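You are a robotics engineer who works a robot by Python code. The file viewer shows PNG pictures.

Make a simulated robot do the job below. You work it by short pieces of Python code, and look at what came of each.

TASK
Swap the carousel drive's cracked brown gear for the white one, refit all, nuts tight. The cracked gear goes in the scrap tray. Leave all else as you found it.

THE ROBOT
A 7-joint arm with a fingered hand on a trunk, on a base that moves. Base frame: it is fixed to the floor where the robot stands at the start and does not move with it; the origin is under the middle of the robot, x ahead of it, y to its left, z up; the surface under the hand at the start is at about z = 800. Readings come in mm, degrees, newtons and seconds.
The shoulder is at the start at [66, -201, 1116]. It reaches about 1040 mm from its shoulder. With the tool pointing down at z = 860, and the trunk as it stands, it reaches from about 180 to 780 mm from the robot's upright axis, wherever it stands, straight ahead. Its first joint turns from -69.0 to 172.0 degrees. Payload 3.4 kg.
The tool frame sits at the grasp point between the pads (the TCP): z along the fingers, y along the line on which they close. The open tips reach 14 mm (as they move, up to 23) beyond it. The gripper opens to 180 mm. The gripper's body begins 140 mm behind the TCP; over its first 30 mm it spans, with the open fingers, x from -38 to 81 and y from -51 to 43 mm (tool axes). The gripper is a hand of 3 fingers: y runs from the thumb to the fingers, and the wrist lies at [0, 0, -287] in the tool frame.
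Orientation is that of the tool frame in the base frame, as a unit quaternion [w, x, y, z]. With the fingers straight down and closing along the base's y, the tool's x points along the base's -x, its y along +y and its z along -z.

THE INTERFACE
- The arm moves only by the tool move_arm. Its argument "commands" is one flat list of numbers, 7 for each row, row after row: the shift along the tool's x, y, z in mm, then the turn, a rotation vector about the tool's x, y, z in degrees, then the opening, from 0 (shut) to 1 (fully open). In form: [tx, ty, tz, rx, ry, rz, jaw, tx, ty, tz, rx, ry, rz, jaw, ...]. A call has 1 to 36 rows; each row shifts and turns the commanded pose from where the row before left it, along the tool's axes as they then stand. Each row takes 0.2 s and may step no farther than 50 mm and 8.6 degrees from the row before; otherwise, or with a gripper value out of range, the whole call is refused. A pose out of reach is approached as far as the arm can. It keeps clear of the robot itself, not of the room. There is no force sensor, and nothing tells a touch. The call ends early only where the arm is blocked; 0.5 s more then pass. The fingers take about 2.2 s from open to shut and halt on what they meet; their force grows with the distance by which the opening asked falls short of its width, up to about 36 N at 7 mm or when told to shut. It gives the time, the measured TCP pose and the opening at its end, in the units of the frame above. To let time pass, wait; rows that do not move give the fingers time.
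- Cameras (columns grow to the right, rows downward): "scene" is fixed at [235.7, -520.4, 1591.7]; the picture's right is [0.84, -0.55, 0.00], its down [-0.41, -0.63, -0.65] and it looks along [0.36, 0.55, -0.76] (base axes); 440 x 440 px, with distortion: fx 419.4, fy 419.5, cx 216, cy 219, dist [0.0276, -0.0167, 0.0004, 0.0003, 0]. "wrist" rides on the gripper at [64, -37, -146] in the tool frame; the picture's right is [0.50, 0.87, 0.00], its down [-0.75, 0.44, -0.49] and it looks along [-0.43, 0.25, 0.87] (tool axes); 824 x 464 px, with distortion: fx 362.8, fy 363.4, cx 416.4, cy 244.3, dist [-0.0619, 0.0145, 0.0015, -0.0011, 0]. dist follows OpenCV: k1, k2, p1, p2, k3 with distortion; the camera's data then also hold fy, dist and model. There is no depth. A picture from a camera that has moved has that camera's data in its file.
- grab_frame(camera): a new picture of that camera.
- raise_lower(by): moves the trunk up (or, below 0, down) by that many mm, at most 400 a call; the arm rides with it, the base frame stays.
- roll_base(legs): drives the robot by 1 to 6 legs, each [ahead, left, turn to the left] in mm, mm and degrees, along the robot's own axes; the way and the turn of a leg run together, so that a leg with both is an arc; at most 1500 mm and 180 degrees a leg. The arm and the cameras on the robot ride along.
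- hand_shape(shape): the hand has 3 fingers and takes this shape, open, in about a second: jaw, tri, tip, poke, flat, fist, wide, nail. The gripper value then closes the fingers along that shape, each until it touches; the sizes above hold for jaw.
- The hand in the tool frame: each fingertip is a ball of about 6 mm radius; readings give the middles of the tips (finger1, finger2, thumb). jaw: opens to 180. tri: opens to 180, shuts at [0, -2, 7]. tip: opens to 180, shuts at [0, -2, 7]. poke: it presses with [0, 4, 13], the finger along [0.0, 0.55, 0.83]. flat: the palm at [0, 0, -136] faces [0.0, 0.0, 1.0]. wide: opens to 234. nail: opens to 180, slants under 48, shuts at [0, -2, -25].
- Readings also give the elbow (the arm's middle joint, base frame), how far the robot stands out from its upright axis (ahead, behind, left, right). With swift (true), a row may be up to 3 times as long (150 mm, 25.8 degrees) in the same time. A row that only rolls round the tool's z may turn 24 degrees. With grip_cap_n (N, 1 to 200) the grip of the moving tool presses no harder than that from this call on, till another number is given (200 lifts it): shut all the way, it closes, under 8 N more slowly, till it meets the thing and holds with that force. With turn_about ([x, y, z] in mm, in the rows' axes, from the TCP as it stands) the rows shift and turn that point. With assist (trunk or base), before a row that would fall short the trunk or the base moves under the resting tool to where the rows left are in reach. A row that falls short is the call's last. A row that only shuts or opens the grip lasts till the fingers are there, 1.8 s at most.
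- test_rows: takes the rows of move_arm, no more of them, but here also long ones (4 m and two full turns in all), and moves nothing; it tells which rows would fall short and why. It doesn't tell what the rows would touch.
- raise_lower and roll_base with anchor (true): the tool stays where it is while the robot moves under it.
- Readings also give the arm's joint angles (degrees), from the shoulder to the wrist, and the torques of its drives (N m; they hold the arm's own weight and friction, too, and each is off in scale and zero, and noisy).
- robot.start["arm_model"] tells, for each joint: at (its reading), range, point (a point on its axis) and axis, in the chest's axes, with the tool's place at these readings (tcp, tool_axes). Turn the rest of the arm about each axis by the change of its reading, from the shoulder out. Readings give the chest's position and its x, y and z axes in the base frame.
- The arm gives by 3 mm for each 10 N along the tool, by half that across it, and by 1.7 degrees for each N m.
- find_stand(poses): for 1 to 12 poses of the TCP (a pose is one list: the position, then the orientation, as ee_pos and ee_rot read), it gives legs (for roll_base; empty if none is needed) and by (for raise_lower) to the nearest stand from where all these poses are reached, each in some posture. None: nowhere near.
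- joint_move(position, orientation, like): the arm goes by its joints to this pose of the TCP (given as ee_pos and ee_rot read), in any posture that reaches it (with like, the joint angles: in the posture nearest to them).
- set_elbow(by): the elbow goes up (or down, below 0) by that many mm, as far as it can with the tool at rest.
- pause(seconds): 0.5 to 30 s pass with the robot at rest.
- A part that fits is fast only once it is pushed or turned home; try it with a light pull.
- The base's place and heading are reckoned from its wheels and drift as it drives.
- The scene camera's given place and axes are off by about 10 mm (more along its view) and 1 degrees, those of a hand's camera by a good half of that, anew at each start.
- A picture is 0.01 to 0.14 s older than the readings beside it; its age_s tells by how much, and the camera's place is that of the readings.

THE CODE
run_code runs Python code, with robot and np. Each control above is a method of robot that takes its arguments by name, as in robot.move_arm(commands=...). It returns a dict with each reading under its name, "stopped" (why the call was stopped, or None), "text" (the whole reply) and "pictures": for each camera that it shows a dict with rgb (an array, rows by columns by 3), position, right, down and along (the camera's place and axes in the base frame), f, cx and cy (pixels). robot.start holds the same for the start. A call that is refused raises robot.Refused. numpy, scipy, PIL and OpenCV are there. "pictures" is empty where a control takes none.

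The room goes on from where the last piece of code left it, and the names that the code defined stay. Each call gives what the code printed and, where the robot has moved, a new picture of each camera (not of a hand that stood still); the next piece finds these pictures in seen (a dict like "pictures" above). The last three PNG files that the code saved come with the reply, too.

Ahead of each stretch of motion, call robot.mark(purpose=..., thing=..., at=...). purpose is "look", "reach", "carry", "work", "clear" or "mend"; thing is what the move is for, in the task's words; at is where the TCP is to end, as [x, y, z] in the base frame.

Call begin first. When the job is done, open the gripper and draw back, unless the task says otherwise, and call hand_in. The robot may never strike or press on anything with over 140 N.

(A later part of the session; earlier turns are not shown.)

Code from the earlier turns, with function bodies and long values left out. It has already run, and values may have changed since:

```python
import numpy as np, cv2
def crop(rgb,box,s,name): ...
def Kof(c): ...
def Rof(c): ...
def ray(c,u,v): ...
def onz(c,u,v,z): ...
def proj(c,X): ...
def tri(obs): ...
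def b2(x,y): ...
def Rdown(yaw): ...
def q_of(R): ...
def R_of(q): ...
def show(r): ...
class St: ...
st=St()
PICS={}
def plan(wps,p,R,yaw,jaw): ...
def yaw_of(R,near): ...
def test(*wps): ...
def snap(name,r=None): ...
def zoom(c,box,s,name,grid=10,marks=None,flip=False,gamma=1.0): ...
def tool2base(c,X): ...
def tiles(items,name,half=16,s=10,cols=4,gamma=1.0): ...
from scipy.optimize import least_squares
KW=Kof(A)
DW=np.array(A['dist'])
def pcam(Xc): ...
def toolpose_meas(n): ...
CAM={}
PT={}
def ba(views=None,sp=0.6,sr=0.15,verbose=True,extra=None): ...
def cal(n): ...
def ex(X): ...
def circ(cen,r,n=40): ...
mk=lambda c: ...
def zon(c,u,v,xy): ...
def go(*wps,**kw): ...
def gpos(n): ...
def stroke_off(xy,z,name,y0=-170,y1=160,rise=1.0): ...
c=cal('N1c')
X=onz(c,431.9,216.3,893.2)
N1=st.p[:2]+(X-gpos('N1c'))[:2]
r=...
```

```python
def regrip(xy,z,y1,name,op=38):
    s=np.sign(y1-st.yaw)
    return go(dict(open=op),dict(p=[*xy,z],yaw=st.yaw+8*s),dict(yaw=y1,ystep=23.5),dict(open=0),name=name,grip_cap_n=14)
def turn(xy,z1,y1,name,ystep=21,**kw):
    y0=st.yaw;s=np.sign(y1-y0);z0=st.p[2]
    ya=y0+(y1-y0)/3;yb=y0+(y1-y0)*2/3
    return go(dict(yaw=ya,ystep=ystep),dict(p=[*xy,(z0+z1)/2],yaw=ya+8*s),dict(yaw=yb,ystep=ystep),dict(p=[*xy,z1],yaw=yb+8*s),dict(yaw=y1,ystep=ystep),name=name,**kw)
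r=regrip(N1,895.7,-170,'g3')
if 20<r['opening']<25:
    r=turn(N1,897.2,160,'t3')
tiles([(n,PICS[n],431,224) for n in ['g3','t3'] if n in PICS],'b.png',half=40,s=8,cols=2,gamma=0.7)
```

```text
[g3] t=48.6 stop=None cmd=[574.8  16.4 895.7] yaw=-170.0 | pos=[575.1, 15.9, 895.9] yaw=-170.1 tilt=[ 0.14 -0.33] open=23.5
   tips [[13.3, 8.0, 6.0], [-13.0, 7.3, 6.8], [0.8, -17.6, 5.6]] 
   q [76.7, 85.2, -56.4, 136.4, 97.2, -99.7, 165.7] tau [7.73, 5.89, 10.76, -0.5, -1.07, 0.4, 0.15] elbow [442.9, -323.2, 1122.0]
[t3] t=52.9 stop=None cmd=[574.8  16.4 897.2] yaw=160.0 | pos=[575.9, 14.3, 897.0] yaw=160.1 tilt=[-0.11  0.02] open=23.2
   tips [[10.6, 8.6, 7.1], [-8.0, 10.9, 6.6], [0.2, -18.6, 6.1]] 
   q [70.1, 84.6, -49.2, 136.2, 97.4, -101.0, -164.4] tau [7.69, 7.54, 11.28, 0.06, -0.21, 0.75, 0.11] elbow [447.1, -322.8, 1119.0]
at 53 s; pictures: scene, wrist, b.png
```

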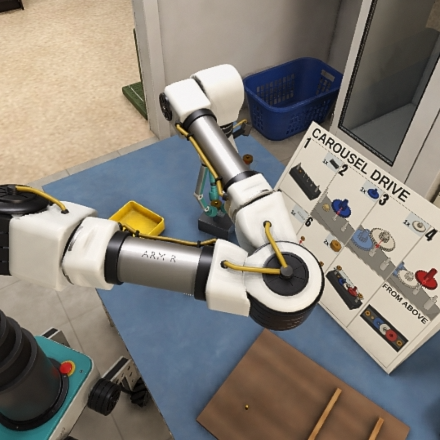

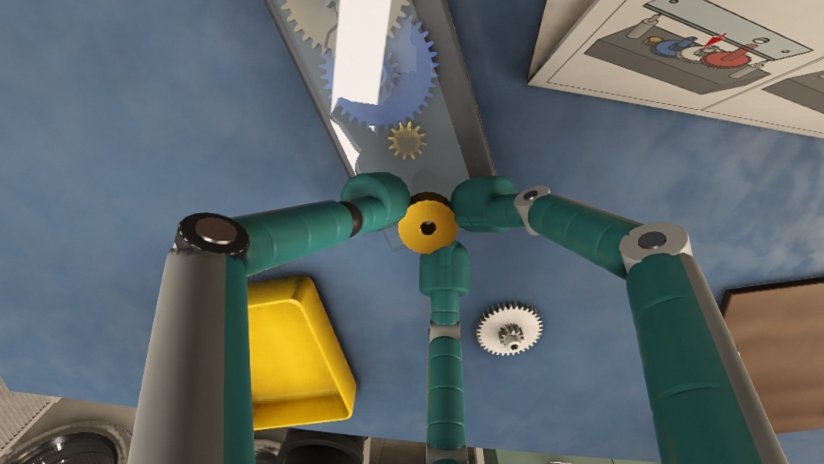

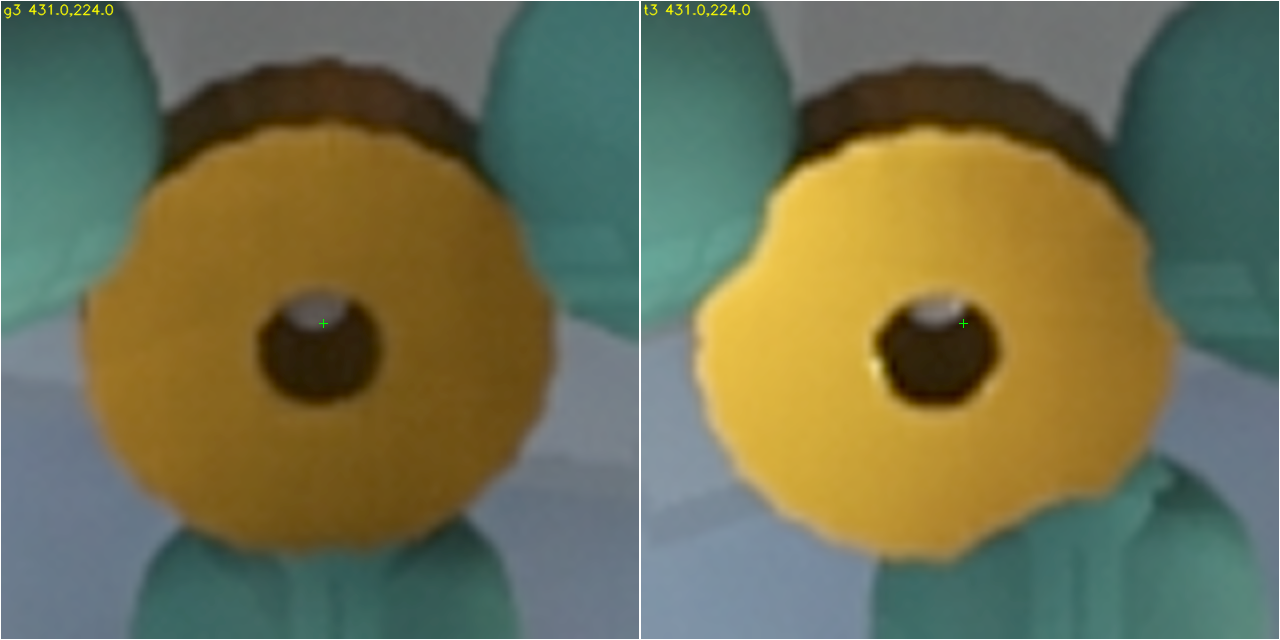

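```python
r=go(dict(p=[*N1,899.2],n=2),name='p3')
tiles([(n,PICS[n],431,224) for n in ['t3','p3'] if n in PICS]+[(n,PICS[n],407,140) for n in ['t3','p3']],'b.png',half=36,s=8,cols=2,gamma=0.7)
```

```text
[p3] t=53.7 stop=None cmd=[574.8  16.4 899.2] yaw=160.0 | pos=[575.9, 13.8, 897.4] yaw=160.2 tilt=[-0.05  0.36] open=23.4
   tips [[11.1, 6.7, 6.0], [-9.3, 10.6, 6.0], [0.2, -18.6, 6.1]] 
   q [70.1, 84.5, -49.2, 136.1, 97.6, -101.2, -164.4] tau [9.51, 6.66, 12.52, 0.4, -0.62, 1.0, 0.17] elbow [447.1, -322.8, 1119.0]
at 54 s; pictures: scene, wrist, b.png
```

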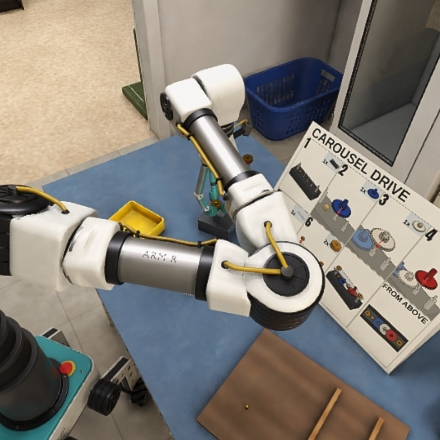

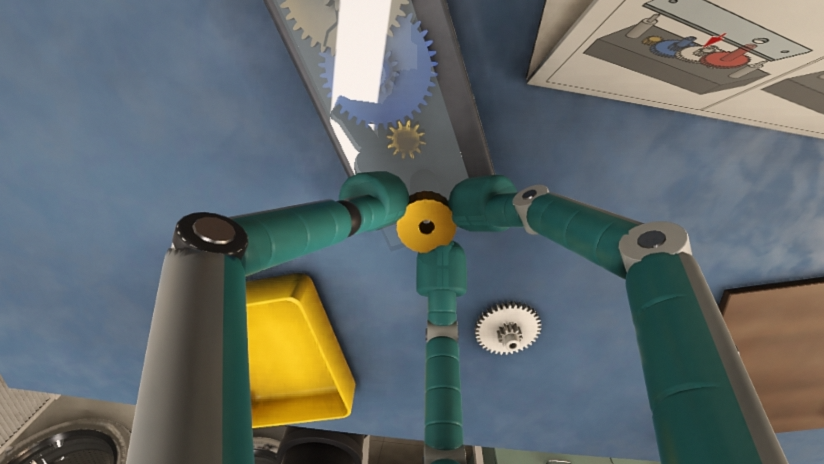

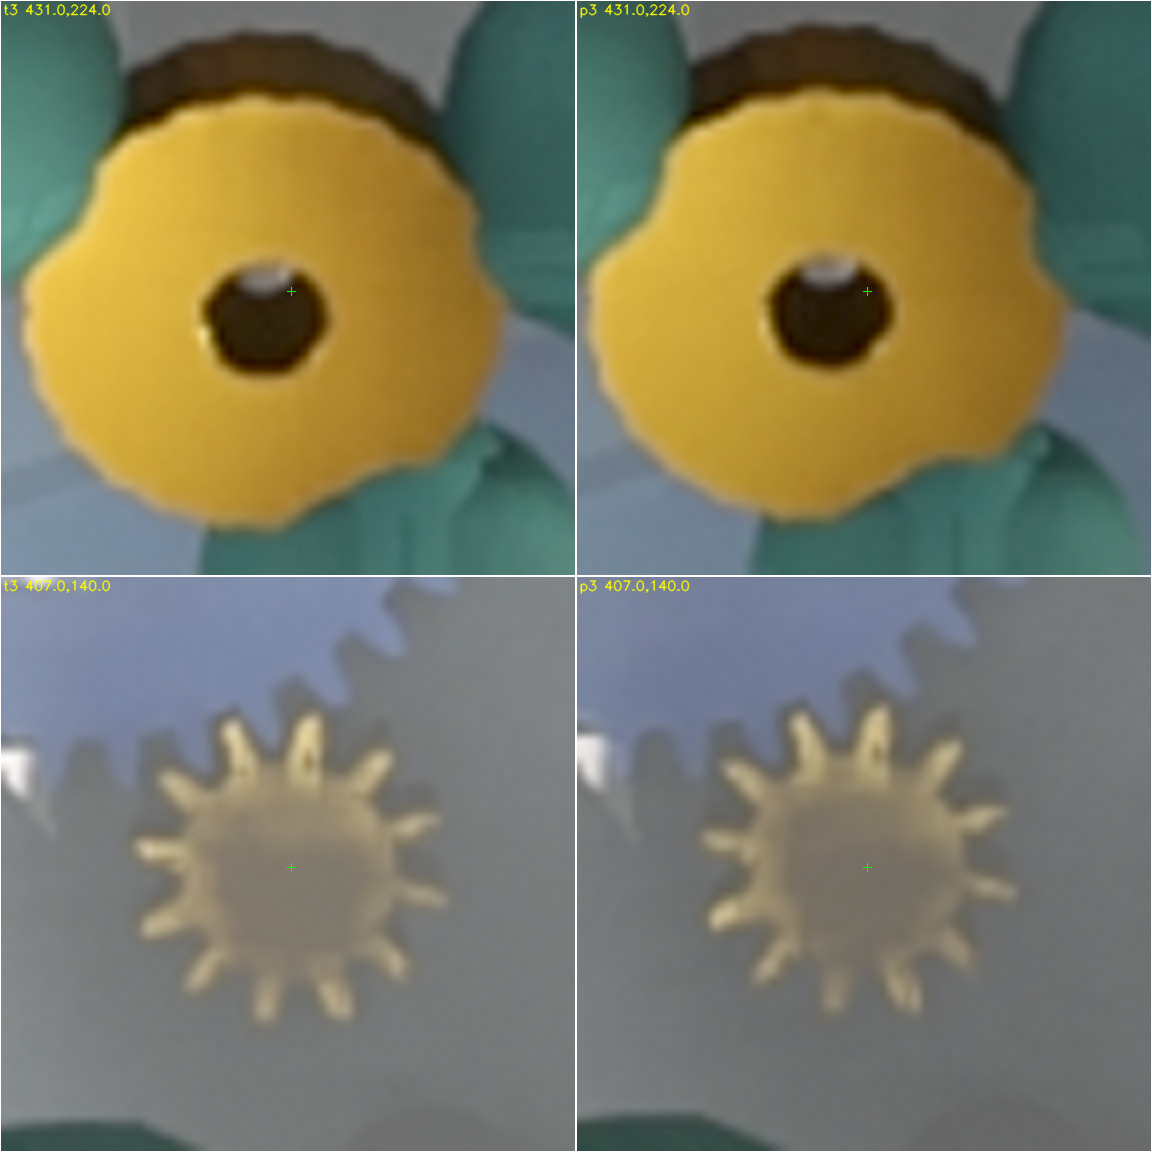

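```python
def nut_px(c,u0=431,v0=225):
    """centre of nut top from the dark/steel hole"""
    im=c['rgb'][int(v0)-16:int(v0)+17,int(u0)-16:int(u0)+17].astype(float)
    im=cv2.resize(im,None,fx=4,fy=4,interpolation=cv2.INTER_CUBIC)
    s=im[...,0]-im[...,2]; ring=np.median(np.r_[s[0],s[-1],s[:,0],s[:,-1]])
    m=(s<0.6*ring).astype(np.uint8)
    n,lab,stt,cen=cv2.connectedComponentsWithStats(m)
    k=min(range(1,n),key=lambda i:np.hypot(*(cen[i]-66))+(1000 if stt[i,4]<600 else 0))
    return np.array([int(u0)-16+(cen[k][0]+.5)/4-.5,int(v0)-16+(cen[k][1]+.5)/4-.5])
def in_tool(uv,z):
    p=cv2.undistortPoints(np.array([[uv]],float),KW,DW)[0,0];d=CAM['R'].apply([p[0],p[1],1]);return CAM['t']+d*(z-CAM['t'][2])/d[2]
r=go(dict(p=[*N1,897]),dict(open=38),name='o3')
r=go(dict(yaw=-170,ystep=23.6),name='o3b')
for n,zt in [('N1b',3.7),('N1g2',1.6),('t1',1.4),('t2',0.7),('g3',1.3),('t3',1.5),('o3',1.5),('o3b',1.5)]:
    uv=nut_px(PICS[n]);print(n,uv.round(1),in_tool(uv,zt).round(1))
```

```text
[o3] t=55.4 stop=None cmd=[574.8  16.4 897. ] yaw=160.0 | pos=[575.5, 15.2, 897.6] yaw=160.2 tilt=[-0.07  0.25] open=40.0
   tips [[21.4, 12.8, 6.6], [-22.2, 13.8, 6.5], [0.9, -26.1, 6.6]] 
   q [70.1, 84.3, -49.2, 136.0, 97.4, -101.1, -164.2] tau [7.38, 8.19, 10.62, -0.17, -0.87, 0.39, 0.13] elbow [445.3, -320.9, 1116.1]
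[o3b] t=58.8 stop=None cmd=[574.8  16.4 897. ] yaw=-170.0 | pos=[576.1, 16.2, 895.5] yaw=-169.8 tilt=[ 0.12 -0.1 ] open=39.9
   tips [[21.4, 12.8, 6.6], [-21.8, 11.6, 6.7], [0.9, -26.1, 6.6]] 
   q [71.0, 84.5, -50.6, 136.0, 97.0, -100.5, 165.6] tau [7.42, 7.19, 10.99, -0.42, -0.76, 0.25, 0.14] elbow [445.4, -319.7, 1118.8]
N1b [433.  226.2] [0.2 0.4 3.7]
N1g2 [430.8 225.7] [ 0.8 -1.2  1.6]
t1 [430.3 226.4] [ 0.5 -1.3  1.4]
t2 [428.3 226.7] [ 0.2 -2.2  0.7]
g3 [430.6 227.1] [ 0.3 -1.   1.3]
t3 [427.8 227.5] [-0.6 -1.9  1.5]
o3 [430.6 227.2] [ 0.1 -0.9  1.5]
o3b [430.9 228.5] [-0.3 -0.5  1.5]
at 59 s; pictures: scene, wrist
```

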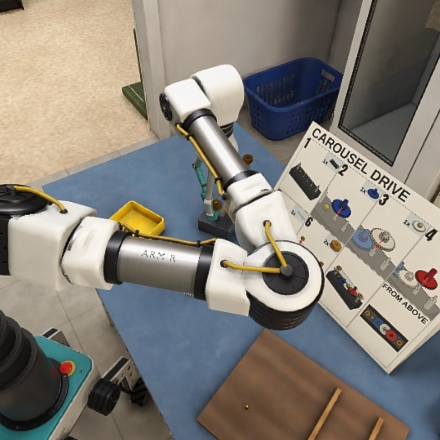

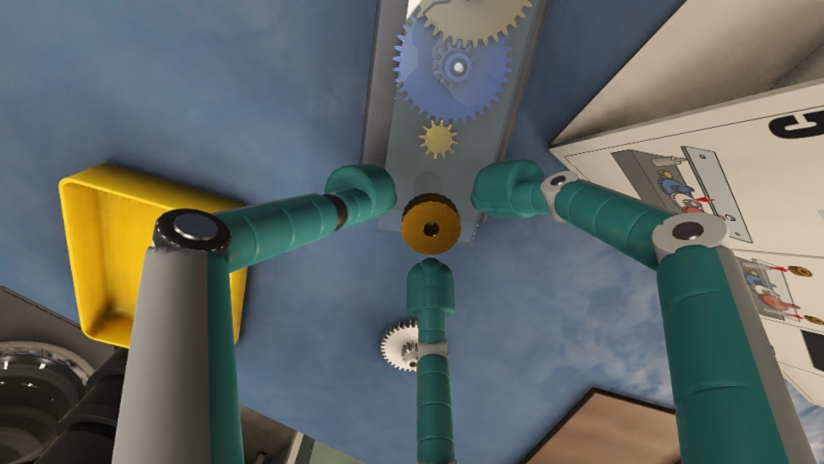

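```python
r=go(dict(open=0),name='g4',grip_cap_n=11)
if 20<r['opening']<26:
    r=turn(N1,899.5,160,'t4')
tiles([(n,PICS[n],431,224) for n in ['g4','t4'] if n in PICS],'b.png',half=40,s=8,cols=2,gamma=0.7)
```

```text
[g4] t=60.1 stop=None cmd=[574.8  16.4 897. ] yaw=-170.0 | pos=[576.2, 16.6, 895.2] yaw=-169.8 tilt=[ 0.12 -0.1 ] open=20.3
   tips [[13.6, 7.9, 7.0], [-14.8, 7.7, 6.5], [-0.4, -17.9, 7.4]] 
   q [71.0, 84.5, -50.7, 136.0, 96.9, -100.5, 165.6] tau [7.42, 7.88, 10.68, 0.03, -0.7, -0.03, 0.15] elbow [445.4, -319.7, 1118.8]
[t4] t=64.3 stop=None cmd=[574.8  16.4 899.5] yaw=160.0 | pos=[573.7, 16.1, 897.2] yaw=160.3 tilt=[0.02 0.11] open=20.9
   tips [[13.6, 7.9, 7.0], [-12.9, 7.1, 7.1], [-0.2, -16.8, 6.3]] 
   q [70.4, 84.5, -50.0, 136.2, 97.1, -100.6, -164.4] tau [8.25, 9.49, 12.51, -1.12, -1.68, -0.39, 0.13] elbow [445.4, -319.7, 1118.8]
at 64 s; pictures: scene, wrist, b.png
```

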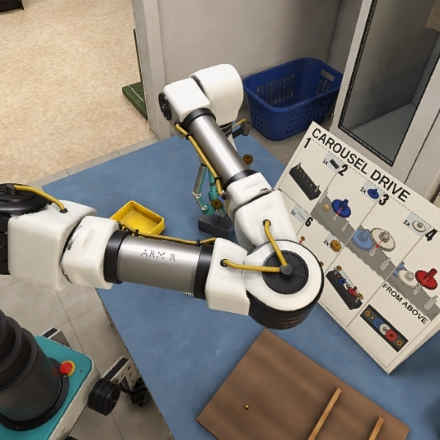

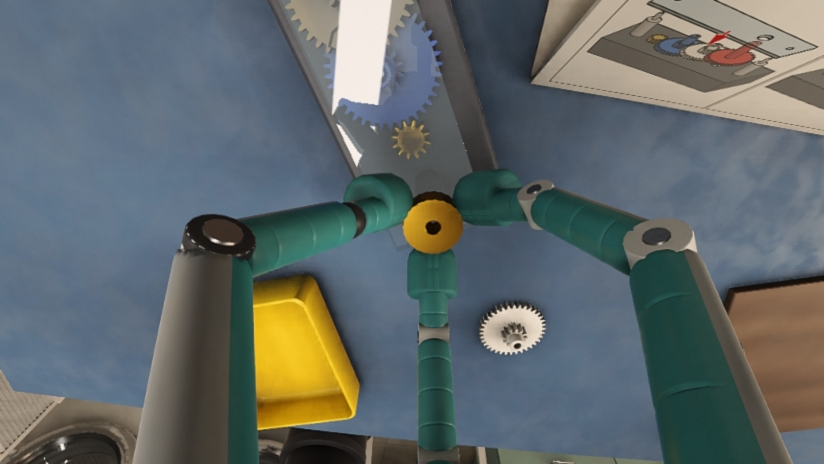

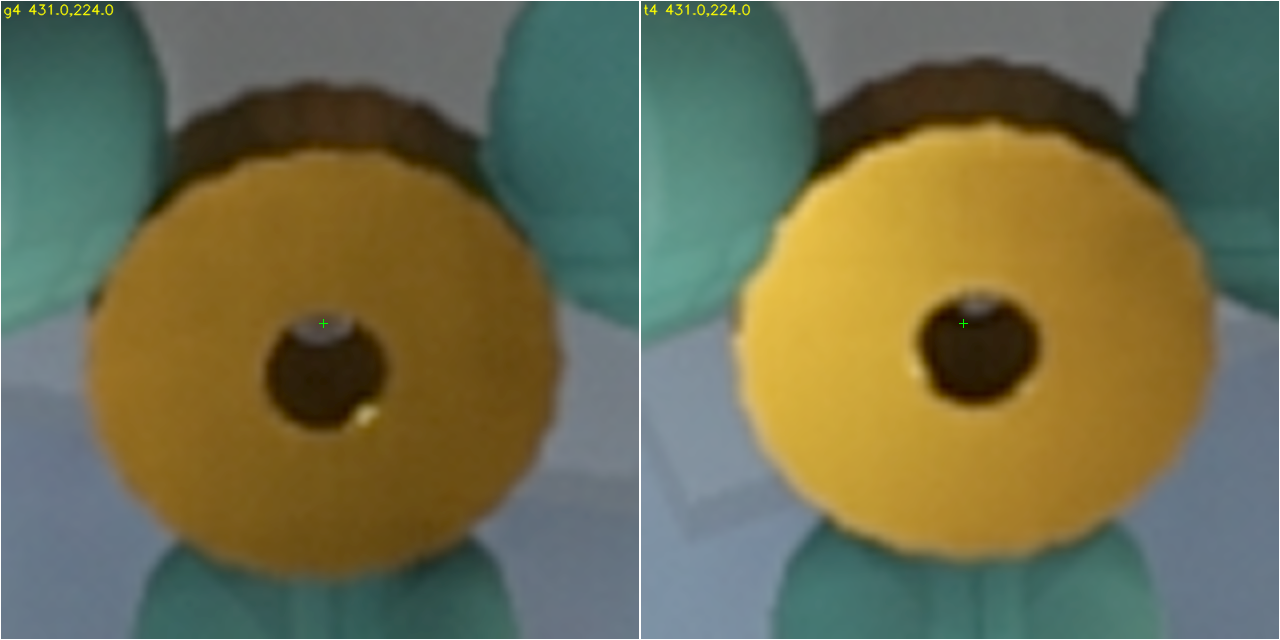

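```python
def regrip(xy,z,y1,name,op=38,cap=11):
    s=np.sign(y1-st.yaw)
    return go(dict(p=[*xy,z],open=st.jaw*180),dict(open=op),dict(yaw=y1,ystep=23.6),dict(open=0),name=name,grip_cap_n=cap)
r=regrip(N1,898,-170,'g5')
if 19<r['opening']<26:
    r=turn(N1,900.7,160,'t5')
tiles([(n,PICS[n],431,224) for n in ['g5','t5'] if n in PICS],'b.png',half=40,s=8,cols=2,gamma=0.7)
```

```text
[g5] t=69.9 stop=None cmd=[574.8  16.4 898. ] yaw=-170.0 | pos=[575.4, 15.6, 897.7] yaw=-169.9 tilt=[0.23 0.02] open=20.1
   tips [[13.3, 9.6, 7.2], [-13.3, 7.6, 6.5], [0.4, -17.7, 6.3]] 
   q [68.6, 84.5, -48.3, 135.9, 97.0, -100.6, 165.4] tau [7.41, 8.81, 10.72, -0.32, -1.2, -0.15, 0.16] elbow [447.4, -322.7, 1119.1]
[t5] t=74.2 stop=None cmd=[574.8  16.4 900.7] yaw=160.0 | pos=[573.6, 15.4, 900.6] yaw=160.0 tilt=[-0. -0.] open=20.1
   tips [[13.0, 7.1, 7.5], [-12.4, 7.0, 7.0], [-0.4, -18.0, 7.8]] 
   q [60.3, 83.3, -39.5, 136.1, 96.4, -102.4, -164.0] tau [7.63, 10.42, 11.03, -0.11, -0.99, 0.4, 0.12] elbow [448.7, -319.6, 1112.9]
at 74 s; pictures: scene, wrist, b.png
```

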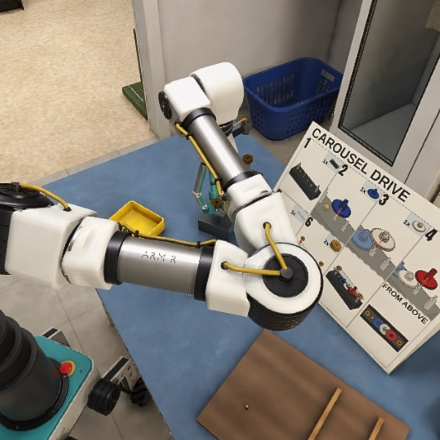

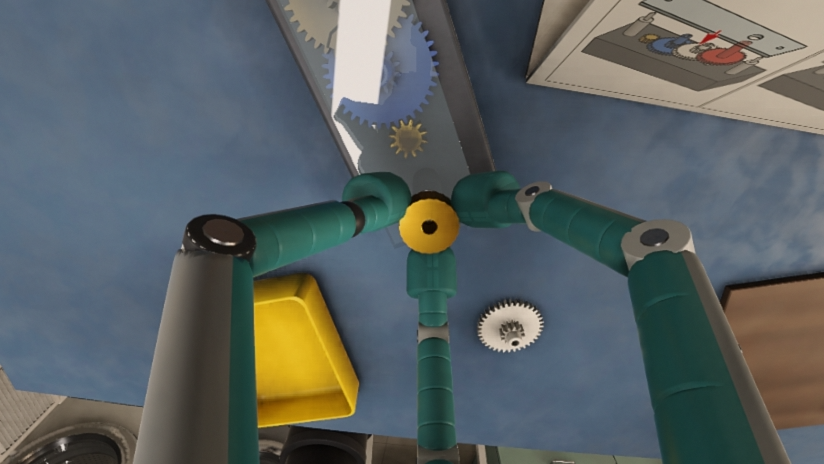

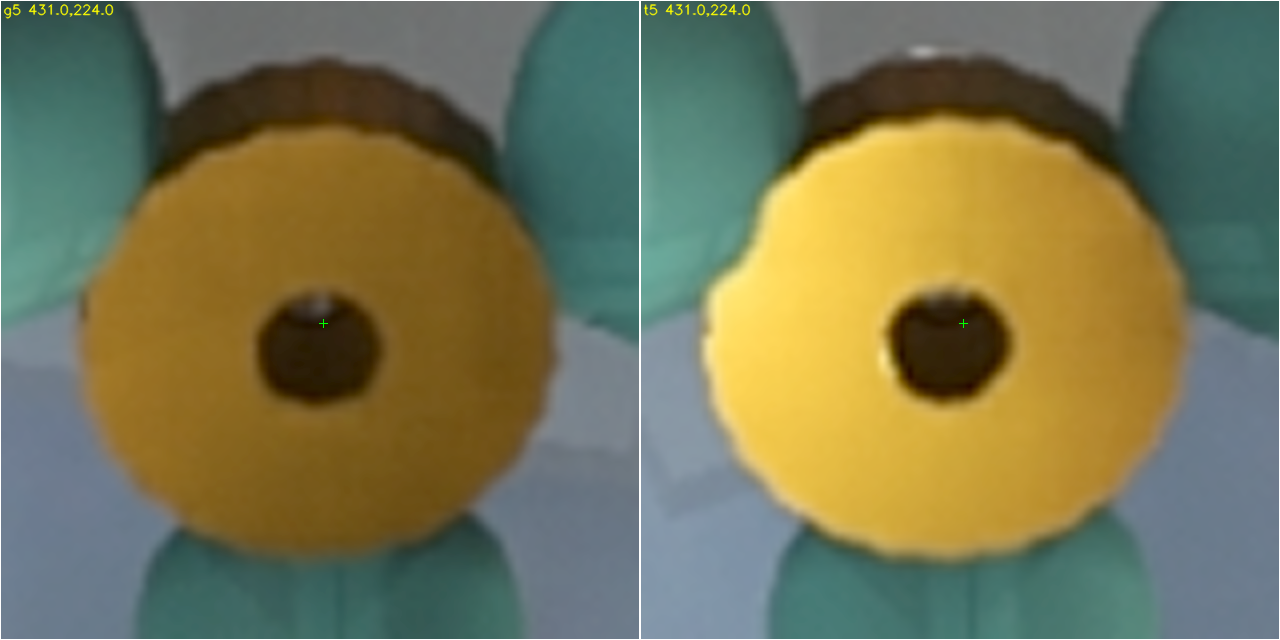

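```python
robot.mark(purpose='carry',thing='near nut',at=[*N1,904])
r=go(dict(p=[*N1,904],n=2),name='p5')
tiles([(n,PICS[n],431,214) for n in ['t5','p5'] if n in PICS],'b.png',half=45,s=7,cols=2,gamma=0.7)
```

```text
[p5] t=75.0 stop=None cmd=[574.8  16.4 904. ] yaw=160.0 | pos=[575.8, 15.0, 902.7] yaw=159.9 tilt=[-0. -0.] open=20.1
   tips [[12.5, 8.1, 7.3], [-14.0, 7.4, 7.5], [-0.4, -18.0, 7.8]] 
   q [60.6, 83.2, -39.3, 135.9, 96.7, -102.8, -164.0] tau [8.25, 9.49, 11.13, -0.28, -0.79, 0.23, 0.22] elbow [444.1, -315.9, 1111.6]
at 75 s; pictures: scene, wrist, b.png
```

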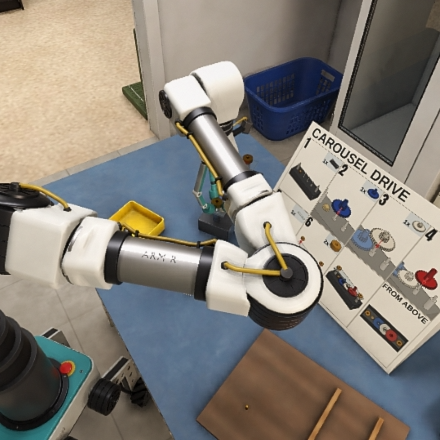

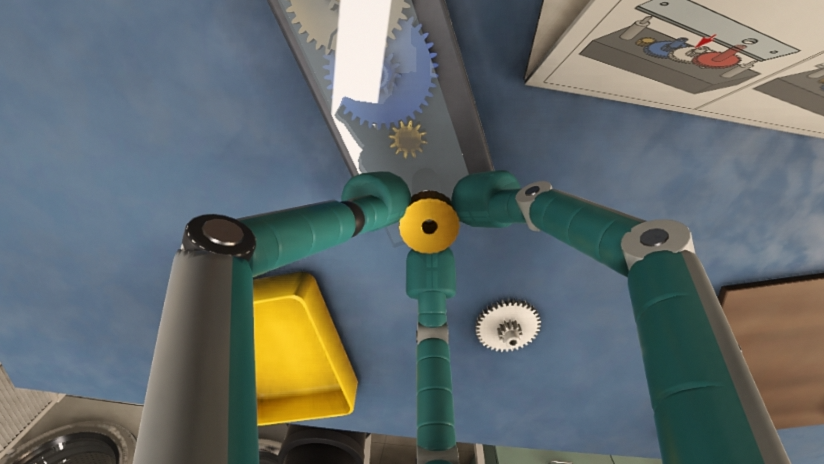

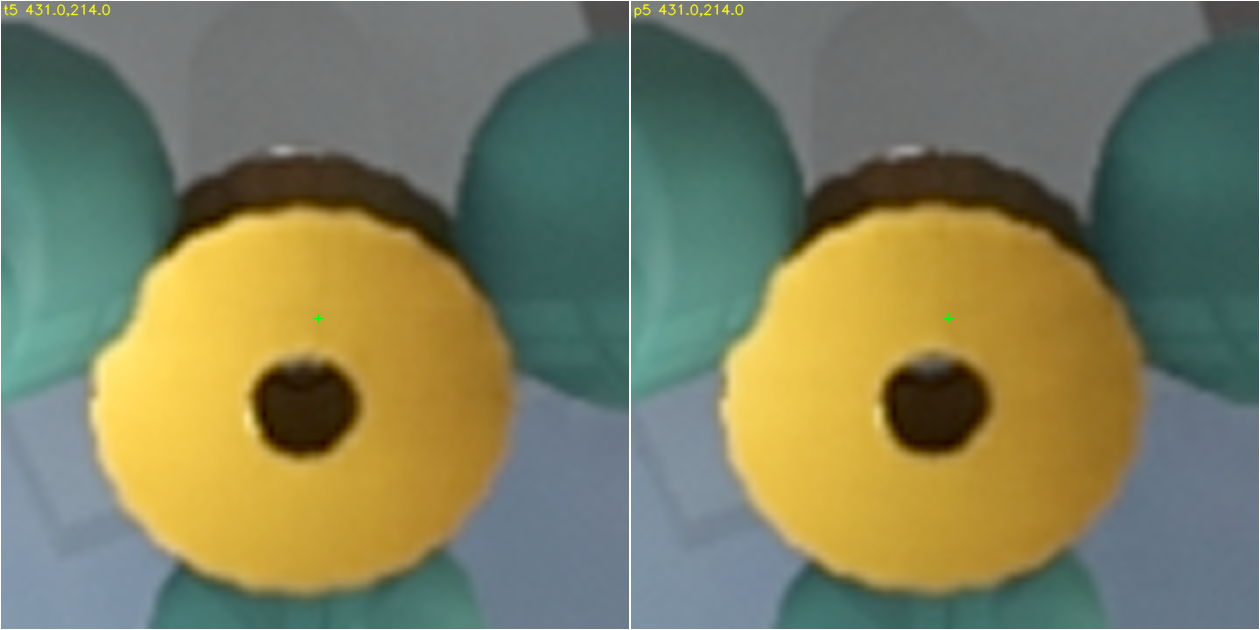

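```python
def track(a,b,uv,h=14,s=12,guess=None):
    A_=cv2.cvtColor(PICS[a]['rgb'],cv2.COLOR_RGB2GRAY).astype(np.float32);B_=cv2.cvtColor(PICS[b]['rgb'],cv2.COLOR_RGB2GRAY).astype(np.float32)
    g=uv if guess is None else guess
    T=cv2.getRectSubPix(A_,(2*h+1,2*h+1),tuple(map(float,uv)));S=cv2.getRectSubPix(B_,(2*(h+s)+1,2*(h+s)+1),tuple(map(float,g)))
    T=cv2.resize(T,None,fx=4,fy=4,interpolation=cv2.INTER_CUBIC);S=cv2.resize(S,None,fx=4,fy=4,interpolation=cv2.INTER_CUBIC)
    m=cv2.matchTemplate(S,T,cv2.TM_CCOEFF_NORMED);_,v,_,l=cv2.minMaxLoc(m)
    return np.array(g)+np.array(l)/4-s,v
for a,b in [('t4','t5'),('t5','p5')]:
  for k,uv in dict(brass=(408,138),blueL=(330,75),blueR=(432,60),brown=(298,30),white=(511,325),bd1=(527,80),tray=(355,415),tray2=(308,275),wood=(725,288),pic=(722,50),nut=(429,227)).items():
    p,v=track(a,b,uv);print(a,b,k,(p-uv),round(v,2))
```

```text
t4 t5 brass [-2.75 -1.  ] 0.95
t4 t5 blueL [-0.5  0. ] 1.0
t4 t5 blueR [-3.75  0.25] 0.97
t4 t5 brown [-1.25  1.  ] 0.99
t4 t5 white [-2.25 -2.25] 0.97
t4 t5 bd1 [-4.25 -0.5 ] 0.98
t4 t5 tray [-0.5 -2.5] 0.99
t4 t5 tray2 [-0.5  -1.75] 0.99
t4 t5 wood [-3.75 -2.75] 1.0
t4 t5 pic [-8.5 -0.5] 0.97
t4 t5 nut [-3.75 -0.5 ] 1.0
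t5 p5 brass [-0.25  0.5 ] 0.93
t5 p5 blueL [0.   0.75] 1.0
t5 p5 blueR [-0.5   1.75] 0.99
t5 p5 brown [1.5 1.5] 0.99
t5 p5 white [-2.  -0.5] 0.97
t5 p5 bd1 [-1.25  1.5 ] 0.99
t5 p5 tray [-1.25 -1.75] 0.99
t5 p5 tray2 [-0.5  -1.25] 0.99
t5 p5 wood [-1.25 -0.5 ] 0.91
t5 p5 pic [-4.75  3.75] 0.98
t5 p5 nut [ 0.   -0.25] 1.0
at 75 s; pictures: none, as the robot has not moved
```

```python
robot.mark(purpose='carry',thing='near nut',at=[558,163,814])
r=go(dict(p=[*N1,918],step=7),name='c1')
zoom(PICS['c1'],(350,110,510,270),6,'a.png',gamma=0.8)
```

```text
[c1] t=75.9 stop=None cmd=[574.8  16.4 918. ] yaw=160.0 | pos=[574.0, 15.2, 918.6] yaw=159.9 tilt=[-0.02 -0.11] open=20.1
   tips [[12.5, 8.1, 7.3], [-14.0, 7.4, 7.5], [-0.4, -18.0, 7.8]] 
   q [72.2, 83.7, -47.3, 135.6, 99.9, -104.0, -163.5] tau [8.06, 6.87, 10.41, -0.75, -0.78, 0.23, 0.08] elbow [451.0, -316.4, 1116.3]
at 76 s; pictures: scene, wrist, a.png
```

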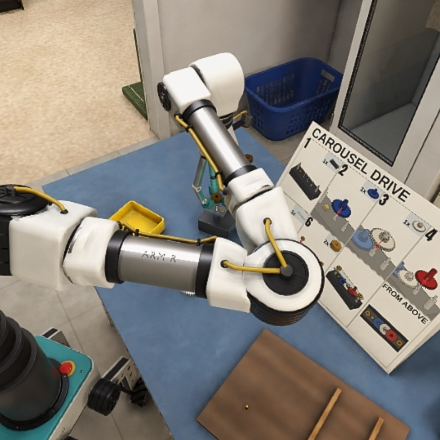

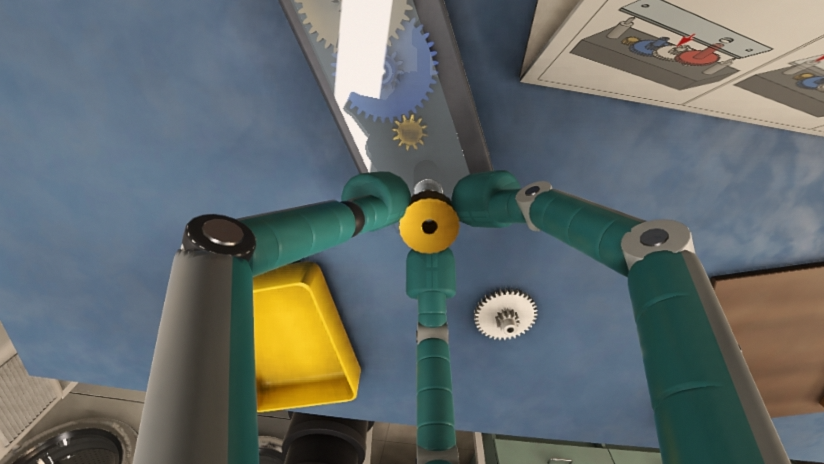

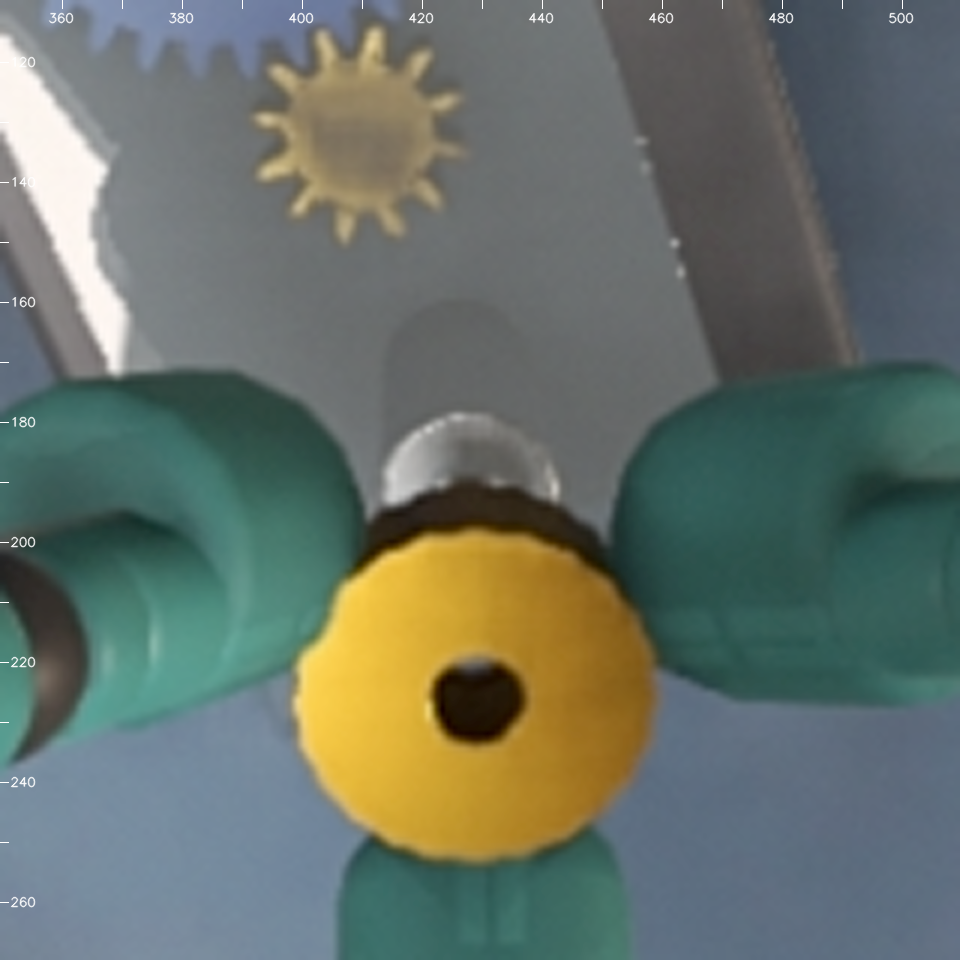

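```python
NP1=np.array([558.,163.])
w=[dict(p=[566,75,920],yaw=110,ystep=17),dict(p=[560,140,890],yaw=55,ystep=17),dict(p=[*NP1,850],yaw=15,ystep=15),dict(p=[*NP1,822],yaw=0,step=14)]
test(*w)
r=go(*w,name='d1',swift=True)
```

```text
12 every row is in reach
fingertips at the last pose, as now bent (base frame): [[545.0, 170.0, 814.0], [571.0, 169.0, 815.0], [558.0, 144.0, 813.0]]
[d1] t=78.8 stop=None cmd=[558. 163. 822.] yaw=0.0 | pos=[559.9, 165.5, 820.6] yaw=-0.1 tilt=[-0.11 -0.11] open=20.1
   tips [[13.3, 6.8, 6.9], [-13.0, 6.1, 7.2], [-0.4, -18.0, 7.8]] 
   q [73.0, 60.3, -64.2, 130.6, 82.7, -101.0, 11.4] tau [12.64, 5.48, 10.96, 2.16, -0.97, 0.4, 0.18] elbow [524.6, -195.1, 1052.2]
at 79 s; pictures: scene, wrist
```

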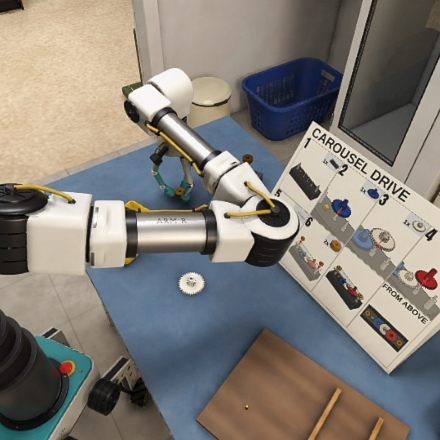

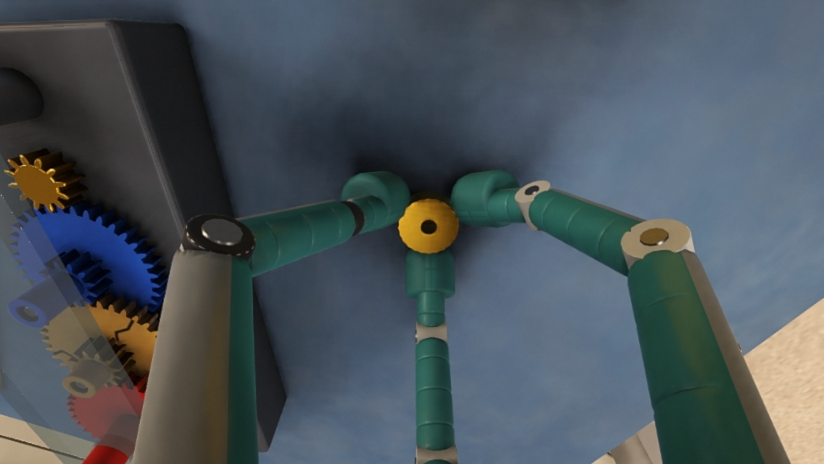

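```python
c=cal('d1')
zoom(c,(0,0,230,230),5,'a.png',gamma=0.7)
for uv in [(113,21),(184,25)]: print(zon(c,*uv,np.array([539.4,39.9])))
print(onz(c,36,184,846.6),onz(c,26,311,874),onz(c,79,387,874))
```

```text
(array([537.51454248,  39.0079402 , 841.09749199]), np.float64(-2.085838134185877))
(array([537.52698222,  39.01348576, 802.9602079 ]), np.float64(-2.0722217757118178))
[602.71943267  24.56027586 846.6       ] [631.6591688   45.18517429 874.        ] [665.00504389  64.44199492 874.        ]
at 79 s; pictures: a.png
```

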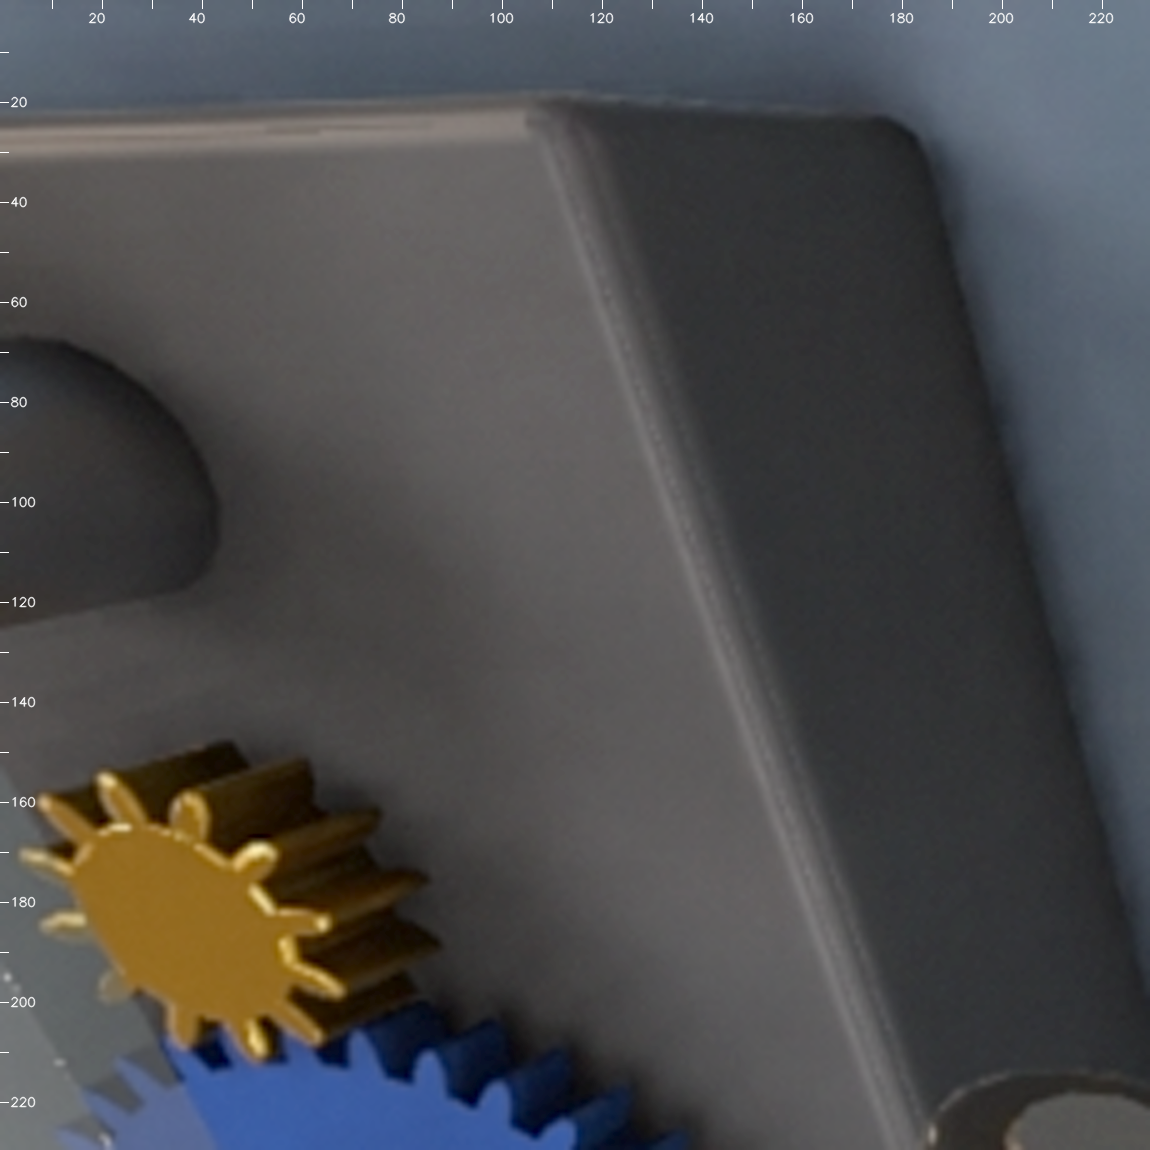

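```python
c=cal('c1');print(onz(c,409,132,846.6))
r=go(dict(p=[*NP1,814],step=4),name='d2')
for k,uv in dict(corner=(113,21),brass=(36,184),cb=(184,25)).items(): print(k,track('d1','d2',uv,s=16))
```

```text
[598.89038328  31.15518959 846.6       ]
[d2] t=79.6 stop=None cmd=[558. 163. 814.] yaw=0.0 | pos=[559.4, 166.3, 816.0] yaw=0.0 tilt=[-0.11 -0.11] open=20.1
   tips [[13.3, 6.8, 6.9], [-13.0, 6.1, 7.2], [-0.4, -18.0, 7.8]] 
   q [72.3, 60.5, -64.5, 130.6, 81.9, -100.4, 11.1] tau [12.52, 5.69, 10.8, 1.71, -0.93, 0.28, 0.14] elbow [523.8, -195.4, 1045.8]
corner (array([99., 22.]), 0.9900906682014465)
brass (array([ 21.25, 192.25]), 0.9675021767616272)
cb (array([176.25,  26.25]), 0.997612476348877)
at 80 s; pictures: scene, wrist
```

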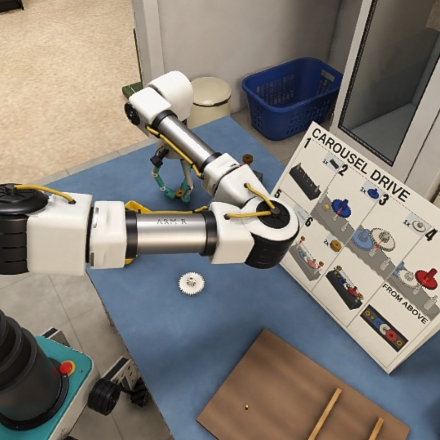

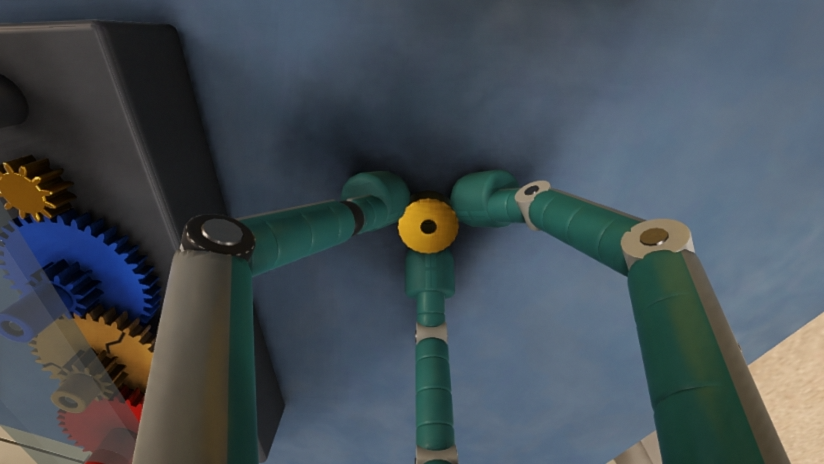

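```python
r=go(dict(p=[*NP1,812]),name='d3')
for k,uv in dict(corner=(99,22),brass=(21,192),cb=(176,26)).items(): print(k,track('d2','d3',uv,s=16))
```

```text
[d3] t=80.3 stop=None cmd=[558. 163. 812.] yaw=0.0 | pos=[559.6, 166.5, 815.7] yaw=-0.1 tilt=[-0.23 -0.11] open=20.7
   tips [[13.3, 6.8, 6.9], [-13.0, 6.1, 7.2], [0.3, -17.9, 7.3]] 
   q [72.3, 60.3, -64.6, 130.4, 81.8, -100.5, 11.0] tau [11.79, 5.12, 9.69, 1.17, -0.9, 0.53, 0.13] elbow [523.4, -194.9, 1045.6]
corner (array([97.  , 21.25]), 0.9912189245223999)
brass (array([ 19.25, 192.  ]), 0.9799576997756958)
cb (array([175. ,  25.5]), 0.9979150295257568)
at 80 s; pictures: scene, wrist
```

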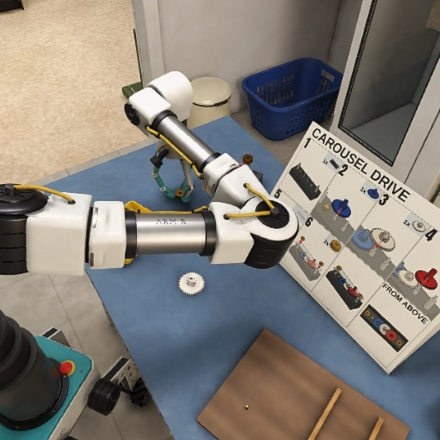

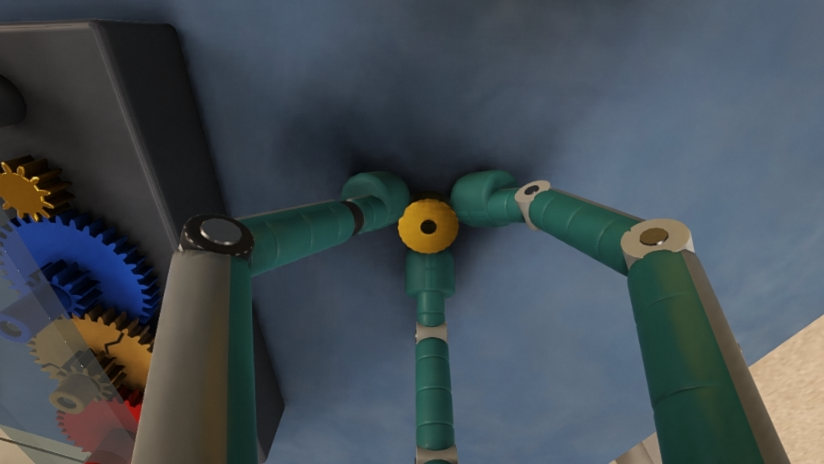

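```python
def on_plane_tool(uv,az):
    p=cv2.undistortPoints(np.array([[uv]],float),KW,DW)[0,0];d=CAM['R'].apply([p[0],p[1],1]);n=np.array([-np.sin(np.radians(az)),np.cos(np.radians(az)),0])
    X=CAM['t']+d*(-(CAM['t']@n)/(d@n));return round(np.hypot(X[0],X[1]),1),round(X[2],1)
for nm,uv in dict(ball=(515.3,181.5),rearc=(559,174),frontc=(524,173),ridge1=(523,192),ridge2=(543,193),rearouter=(574,156),j=(588,184)).items(): print(nm,on_plane_tool(uv,30))
robot.mark(purpose='clear',thing='near nut',at=[*NP1,850])
r=go(dict(p=[*NP1,814],open=0),dict(open=42),name='d4')
robot.mark(purpose='reach',thing='far nut',at=[733,110,930])
r=go(dict(p=[560,165,850],yaw=-15,ystep=15,step=20),dict(p=[610,170,925],yaw=-70,ystep=18),dict(p=[700,130,940],yaw=-135,ystep=18),dict(p=[733,110,925],yaw=-180,ystep=15),name='N2a',swift=True)
```

```text
ball (np.float64(41.4), np.float64(5.6))
rearc (np.float64(57.0), np.float64(-6.9))
frontc (np.float64(46.6), np.float64(9.4))
ridge1 (np.float64(41.5), np.float64(-6.8))
ridge2 (np.float64(47.4), np.float64(-15.2))
rearouter (np.float64(66.7), np.float64(1.7))
j (np.float64(61.5), np.float64(-24.2))
[d4] t=82.1 stop=None cmd=[558. 163. 814.] yaw=0.0 | pos=[559.9, 165.1, 814.1] yaw=0.0 tilt=[-0.11 -0.11] open=37.2
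   tips [[12.8, 7.7, 3.2], [-13.7, 7.0, 3.8], [-0.5, -19.5, 3.6]] 
   q [72.2, 60.4, -64.5, 130.7, 81.8, -100.4, 11.2] tau [12.8, 5.22, 11.24, 2.1, -0.94, 0.33, 0.16] elbow [527.8, -194.7, 1045.3]
[N2a] t=85.4 stop=None cmd=[733. 110. 925.] yaw=-180.0 | pos=[733.3, 109.0, 925.1] yaw=-180.0 tilt=[0.23 0.  ] open=40.7
   tips [[23.2, 14.6, 8.2], [-24.2, 15.0, 7.9], [-0.1, -28.0, 8.1]] 
   q [90.0, 60.6, -66.9, 100.6, 88.8, -106.5, 163.4] tau [15.62, 2.82, 12.15, 1.65, -0.72, 0.42, 0.13] elbow [537.9, -188.7, 1115.4]
at 85 s; pictures: scene, wrist
```

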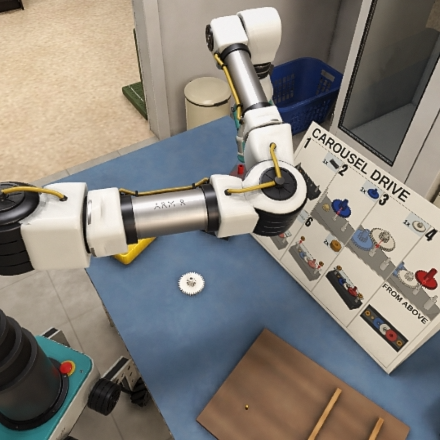

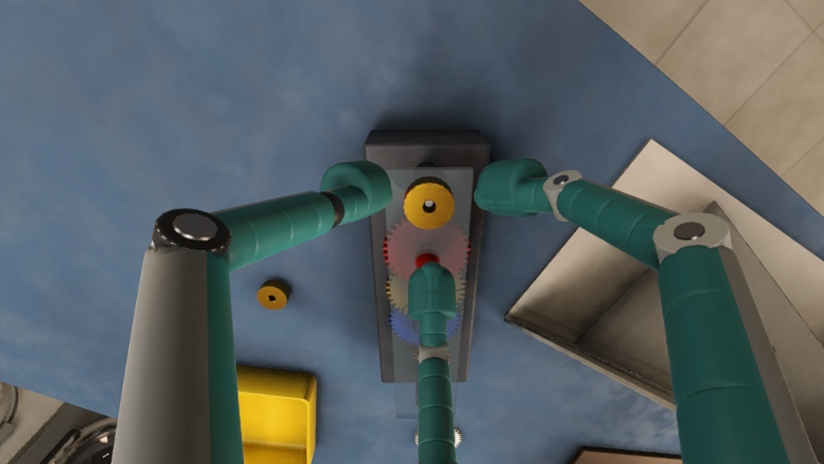

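```python
from scipy.ndimage import map_coordinates, gaussian_filter
def tproj(Xt): return pcam(CAM['R'].inv().apply(np.atleast_2d(Xt)-CAM['t']))
def fit_nut(n,X0,R=13.3,fixR=True,angs=None,chan=None,iters=3,win=3.0):
    im=PICS[n]['rgb'].astype(float); s=gaussian_filter(im[...,0]-im[...,2] if chan is None else chan(im),0.5)
    a=np.radians(np.arange(0,360,3) if angs is None else angs);x=np.r_[X0,R].astype(float)
    for it in range(iters):
        cir=lambda x,rr:x[:3]+np.c_[rr*np.cos(a),rr*np.sin(a),0*a]
        p0=tproj(cir(x,x[3]));nn=tproj(cir(x,x[3]+.1))-p0;nn/=np.linalg.norm(nn,axis=1)[:,None]
        t=np.linspace(-win,win,int(win*16)+1);pp=p0[:,None]+t[None,:,None]*nn[:,None]
        v=map_coordinates(s,[pp[...,1],pp[...,0]],order=3);g=-np.gradient(v,axis=1)
        e=p0+t[g.argmax(1)][:,None]*nn
        def res(y):
            xx=np.r_[y,R] if fixR else np.r_[y[:2],X0[2],y[2]]
            return ((tproj(cir(xx,xx[3]))-e)*nn).sum(1)
        so=least_squares(res,x[:3] if fixR else x[[0,1,3]],loss='soft_l1',f_scale=0.3)
        x=np.r_[so.x,R] if fixR else np.r_[so.x[:2],X0[2],so.x[2]]
    return x.round(2),round(float(np.median(np.abs(so.fun))),2)
for n,z in [('L2',52),('N1a',9.3),('N1b',3.3),('N1c',11),('o3b',1),('N1g2',1.4),('g4',0.5),('c1',1),('N2a',32)]:
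    uv={'L2':(421.4,207.2),'N1c':(431.9,216.3),'N1a':(432.5,220.4),'N2a':(429,206)}.get(n,(431,226))
    X=in_tool(uv,z);print(n,fit_nut(n,X,fixR=False),fit_nut(n,X,R=13.3))
c=cal('N2a');print(onz(c,272.3,298,812),onz(c,429,206,893))
zoom(c,(370,150,500,280),8,'a.png')
```

```text
L2 (array([-12.62,   2.47,  52.  ,  13.32]), 0.12) (array([-12.52,   2.41,  51.74,  13.3 ]), 0.12)
N1a (array([ 0.28,  0.23,  9.3 , 13.32]), 0.12) (array([ 0.39,  0.16,  9.04, 13.3 ]), 0.12)
N1b (array([ 0.28,  0.28,  3.3 , 13.32]), 0.12) (array([ 0.37,  0.21,  3.08, 13.3 ]), 0.12)
N1c (array([ 1.32, -0.66, 11.  , 13.41]), 0.12) (array([ 1.82, -1.02,  9.69, 13.3 ]), 0.12)
o3b (array([-0.25, -0.68,  1.  , 13.38]), 0.12) (array([ 0.14, -0.95,  0.09, 13.3 ]), 0.12)
N1g2 (array([ 0.76, -1.35,  1.4 , 13.34]), 0.13) (array([ 0.94, -1.48,  0.97, 13.3 ]), 0.13)
g4 (array([-0.55, -0.33,  0.5 , 13.39]), 0.15) (array([-0.13, -0.63, -0.49, 13.3 ]), 0.15)
c1 (array([ 0.3 , -1.9 ,  1.  , 13.54]), 0.25) (array([ 1.36, -2.64, -1.53, 13.3 ]), 0.25)
N2a (array([-2.58,  0.81, 32.  , 13.34]), 0.12) (array([-2.4 ,  0.69, 31.52, 13.3 ]), 0.12)
[555.09308082 163.68198197 812.        ] [730.80034783 108.00619956 893.        ]
at 85 s; pictures: a.png
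```

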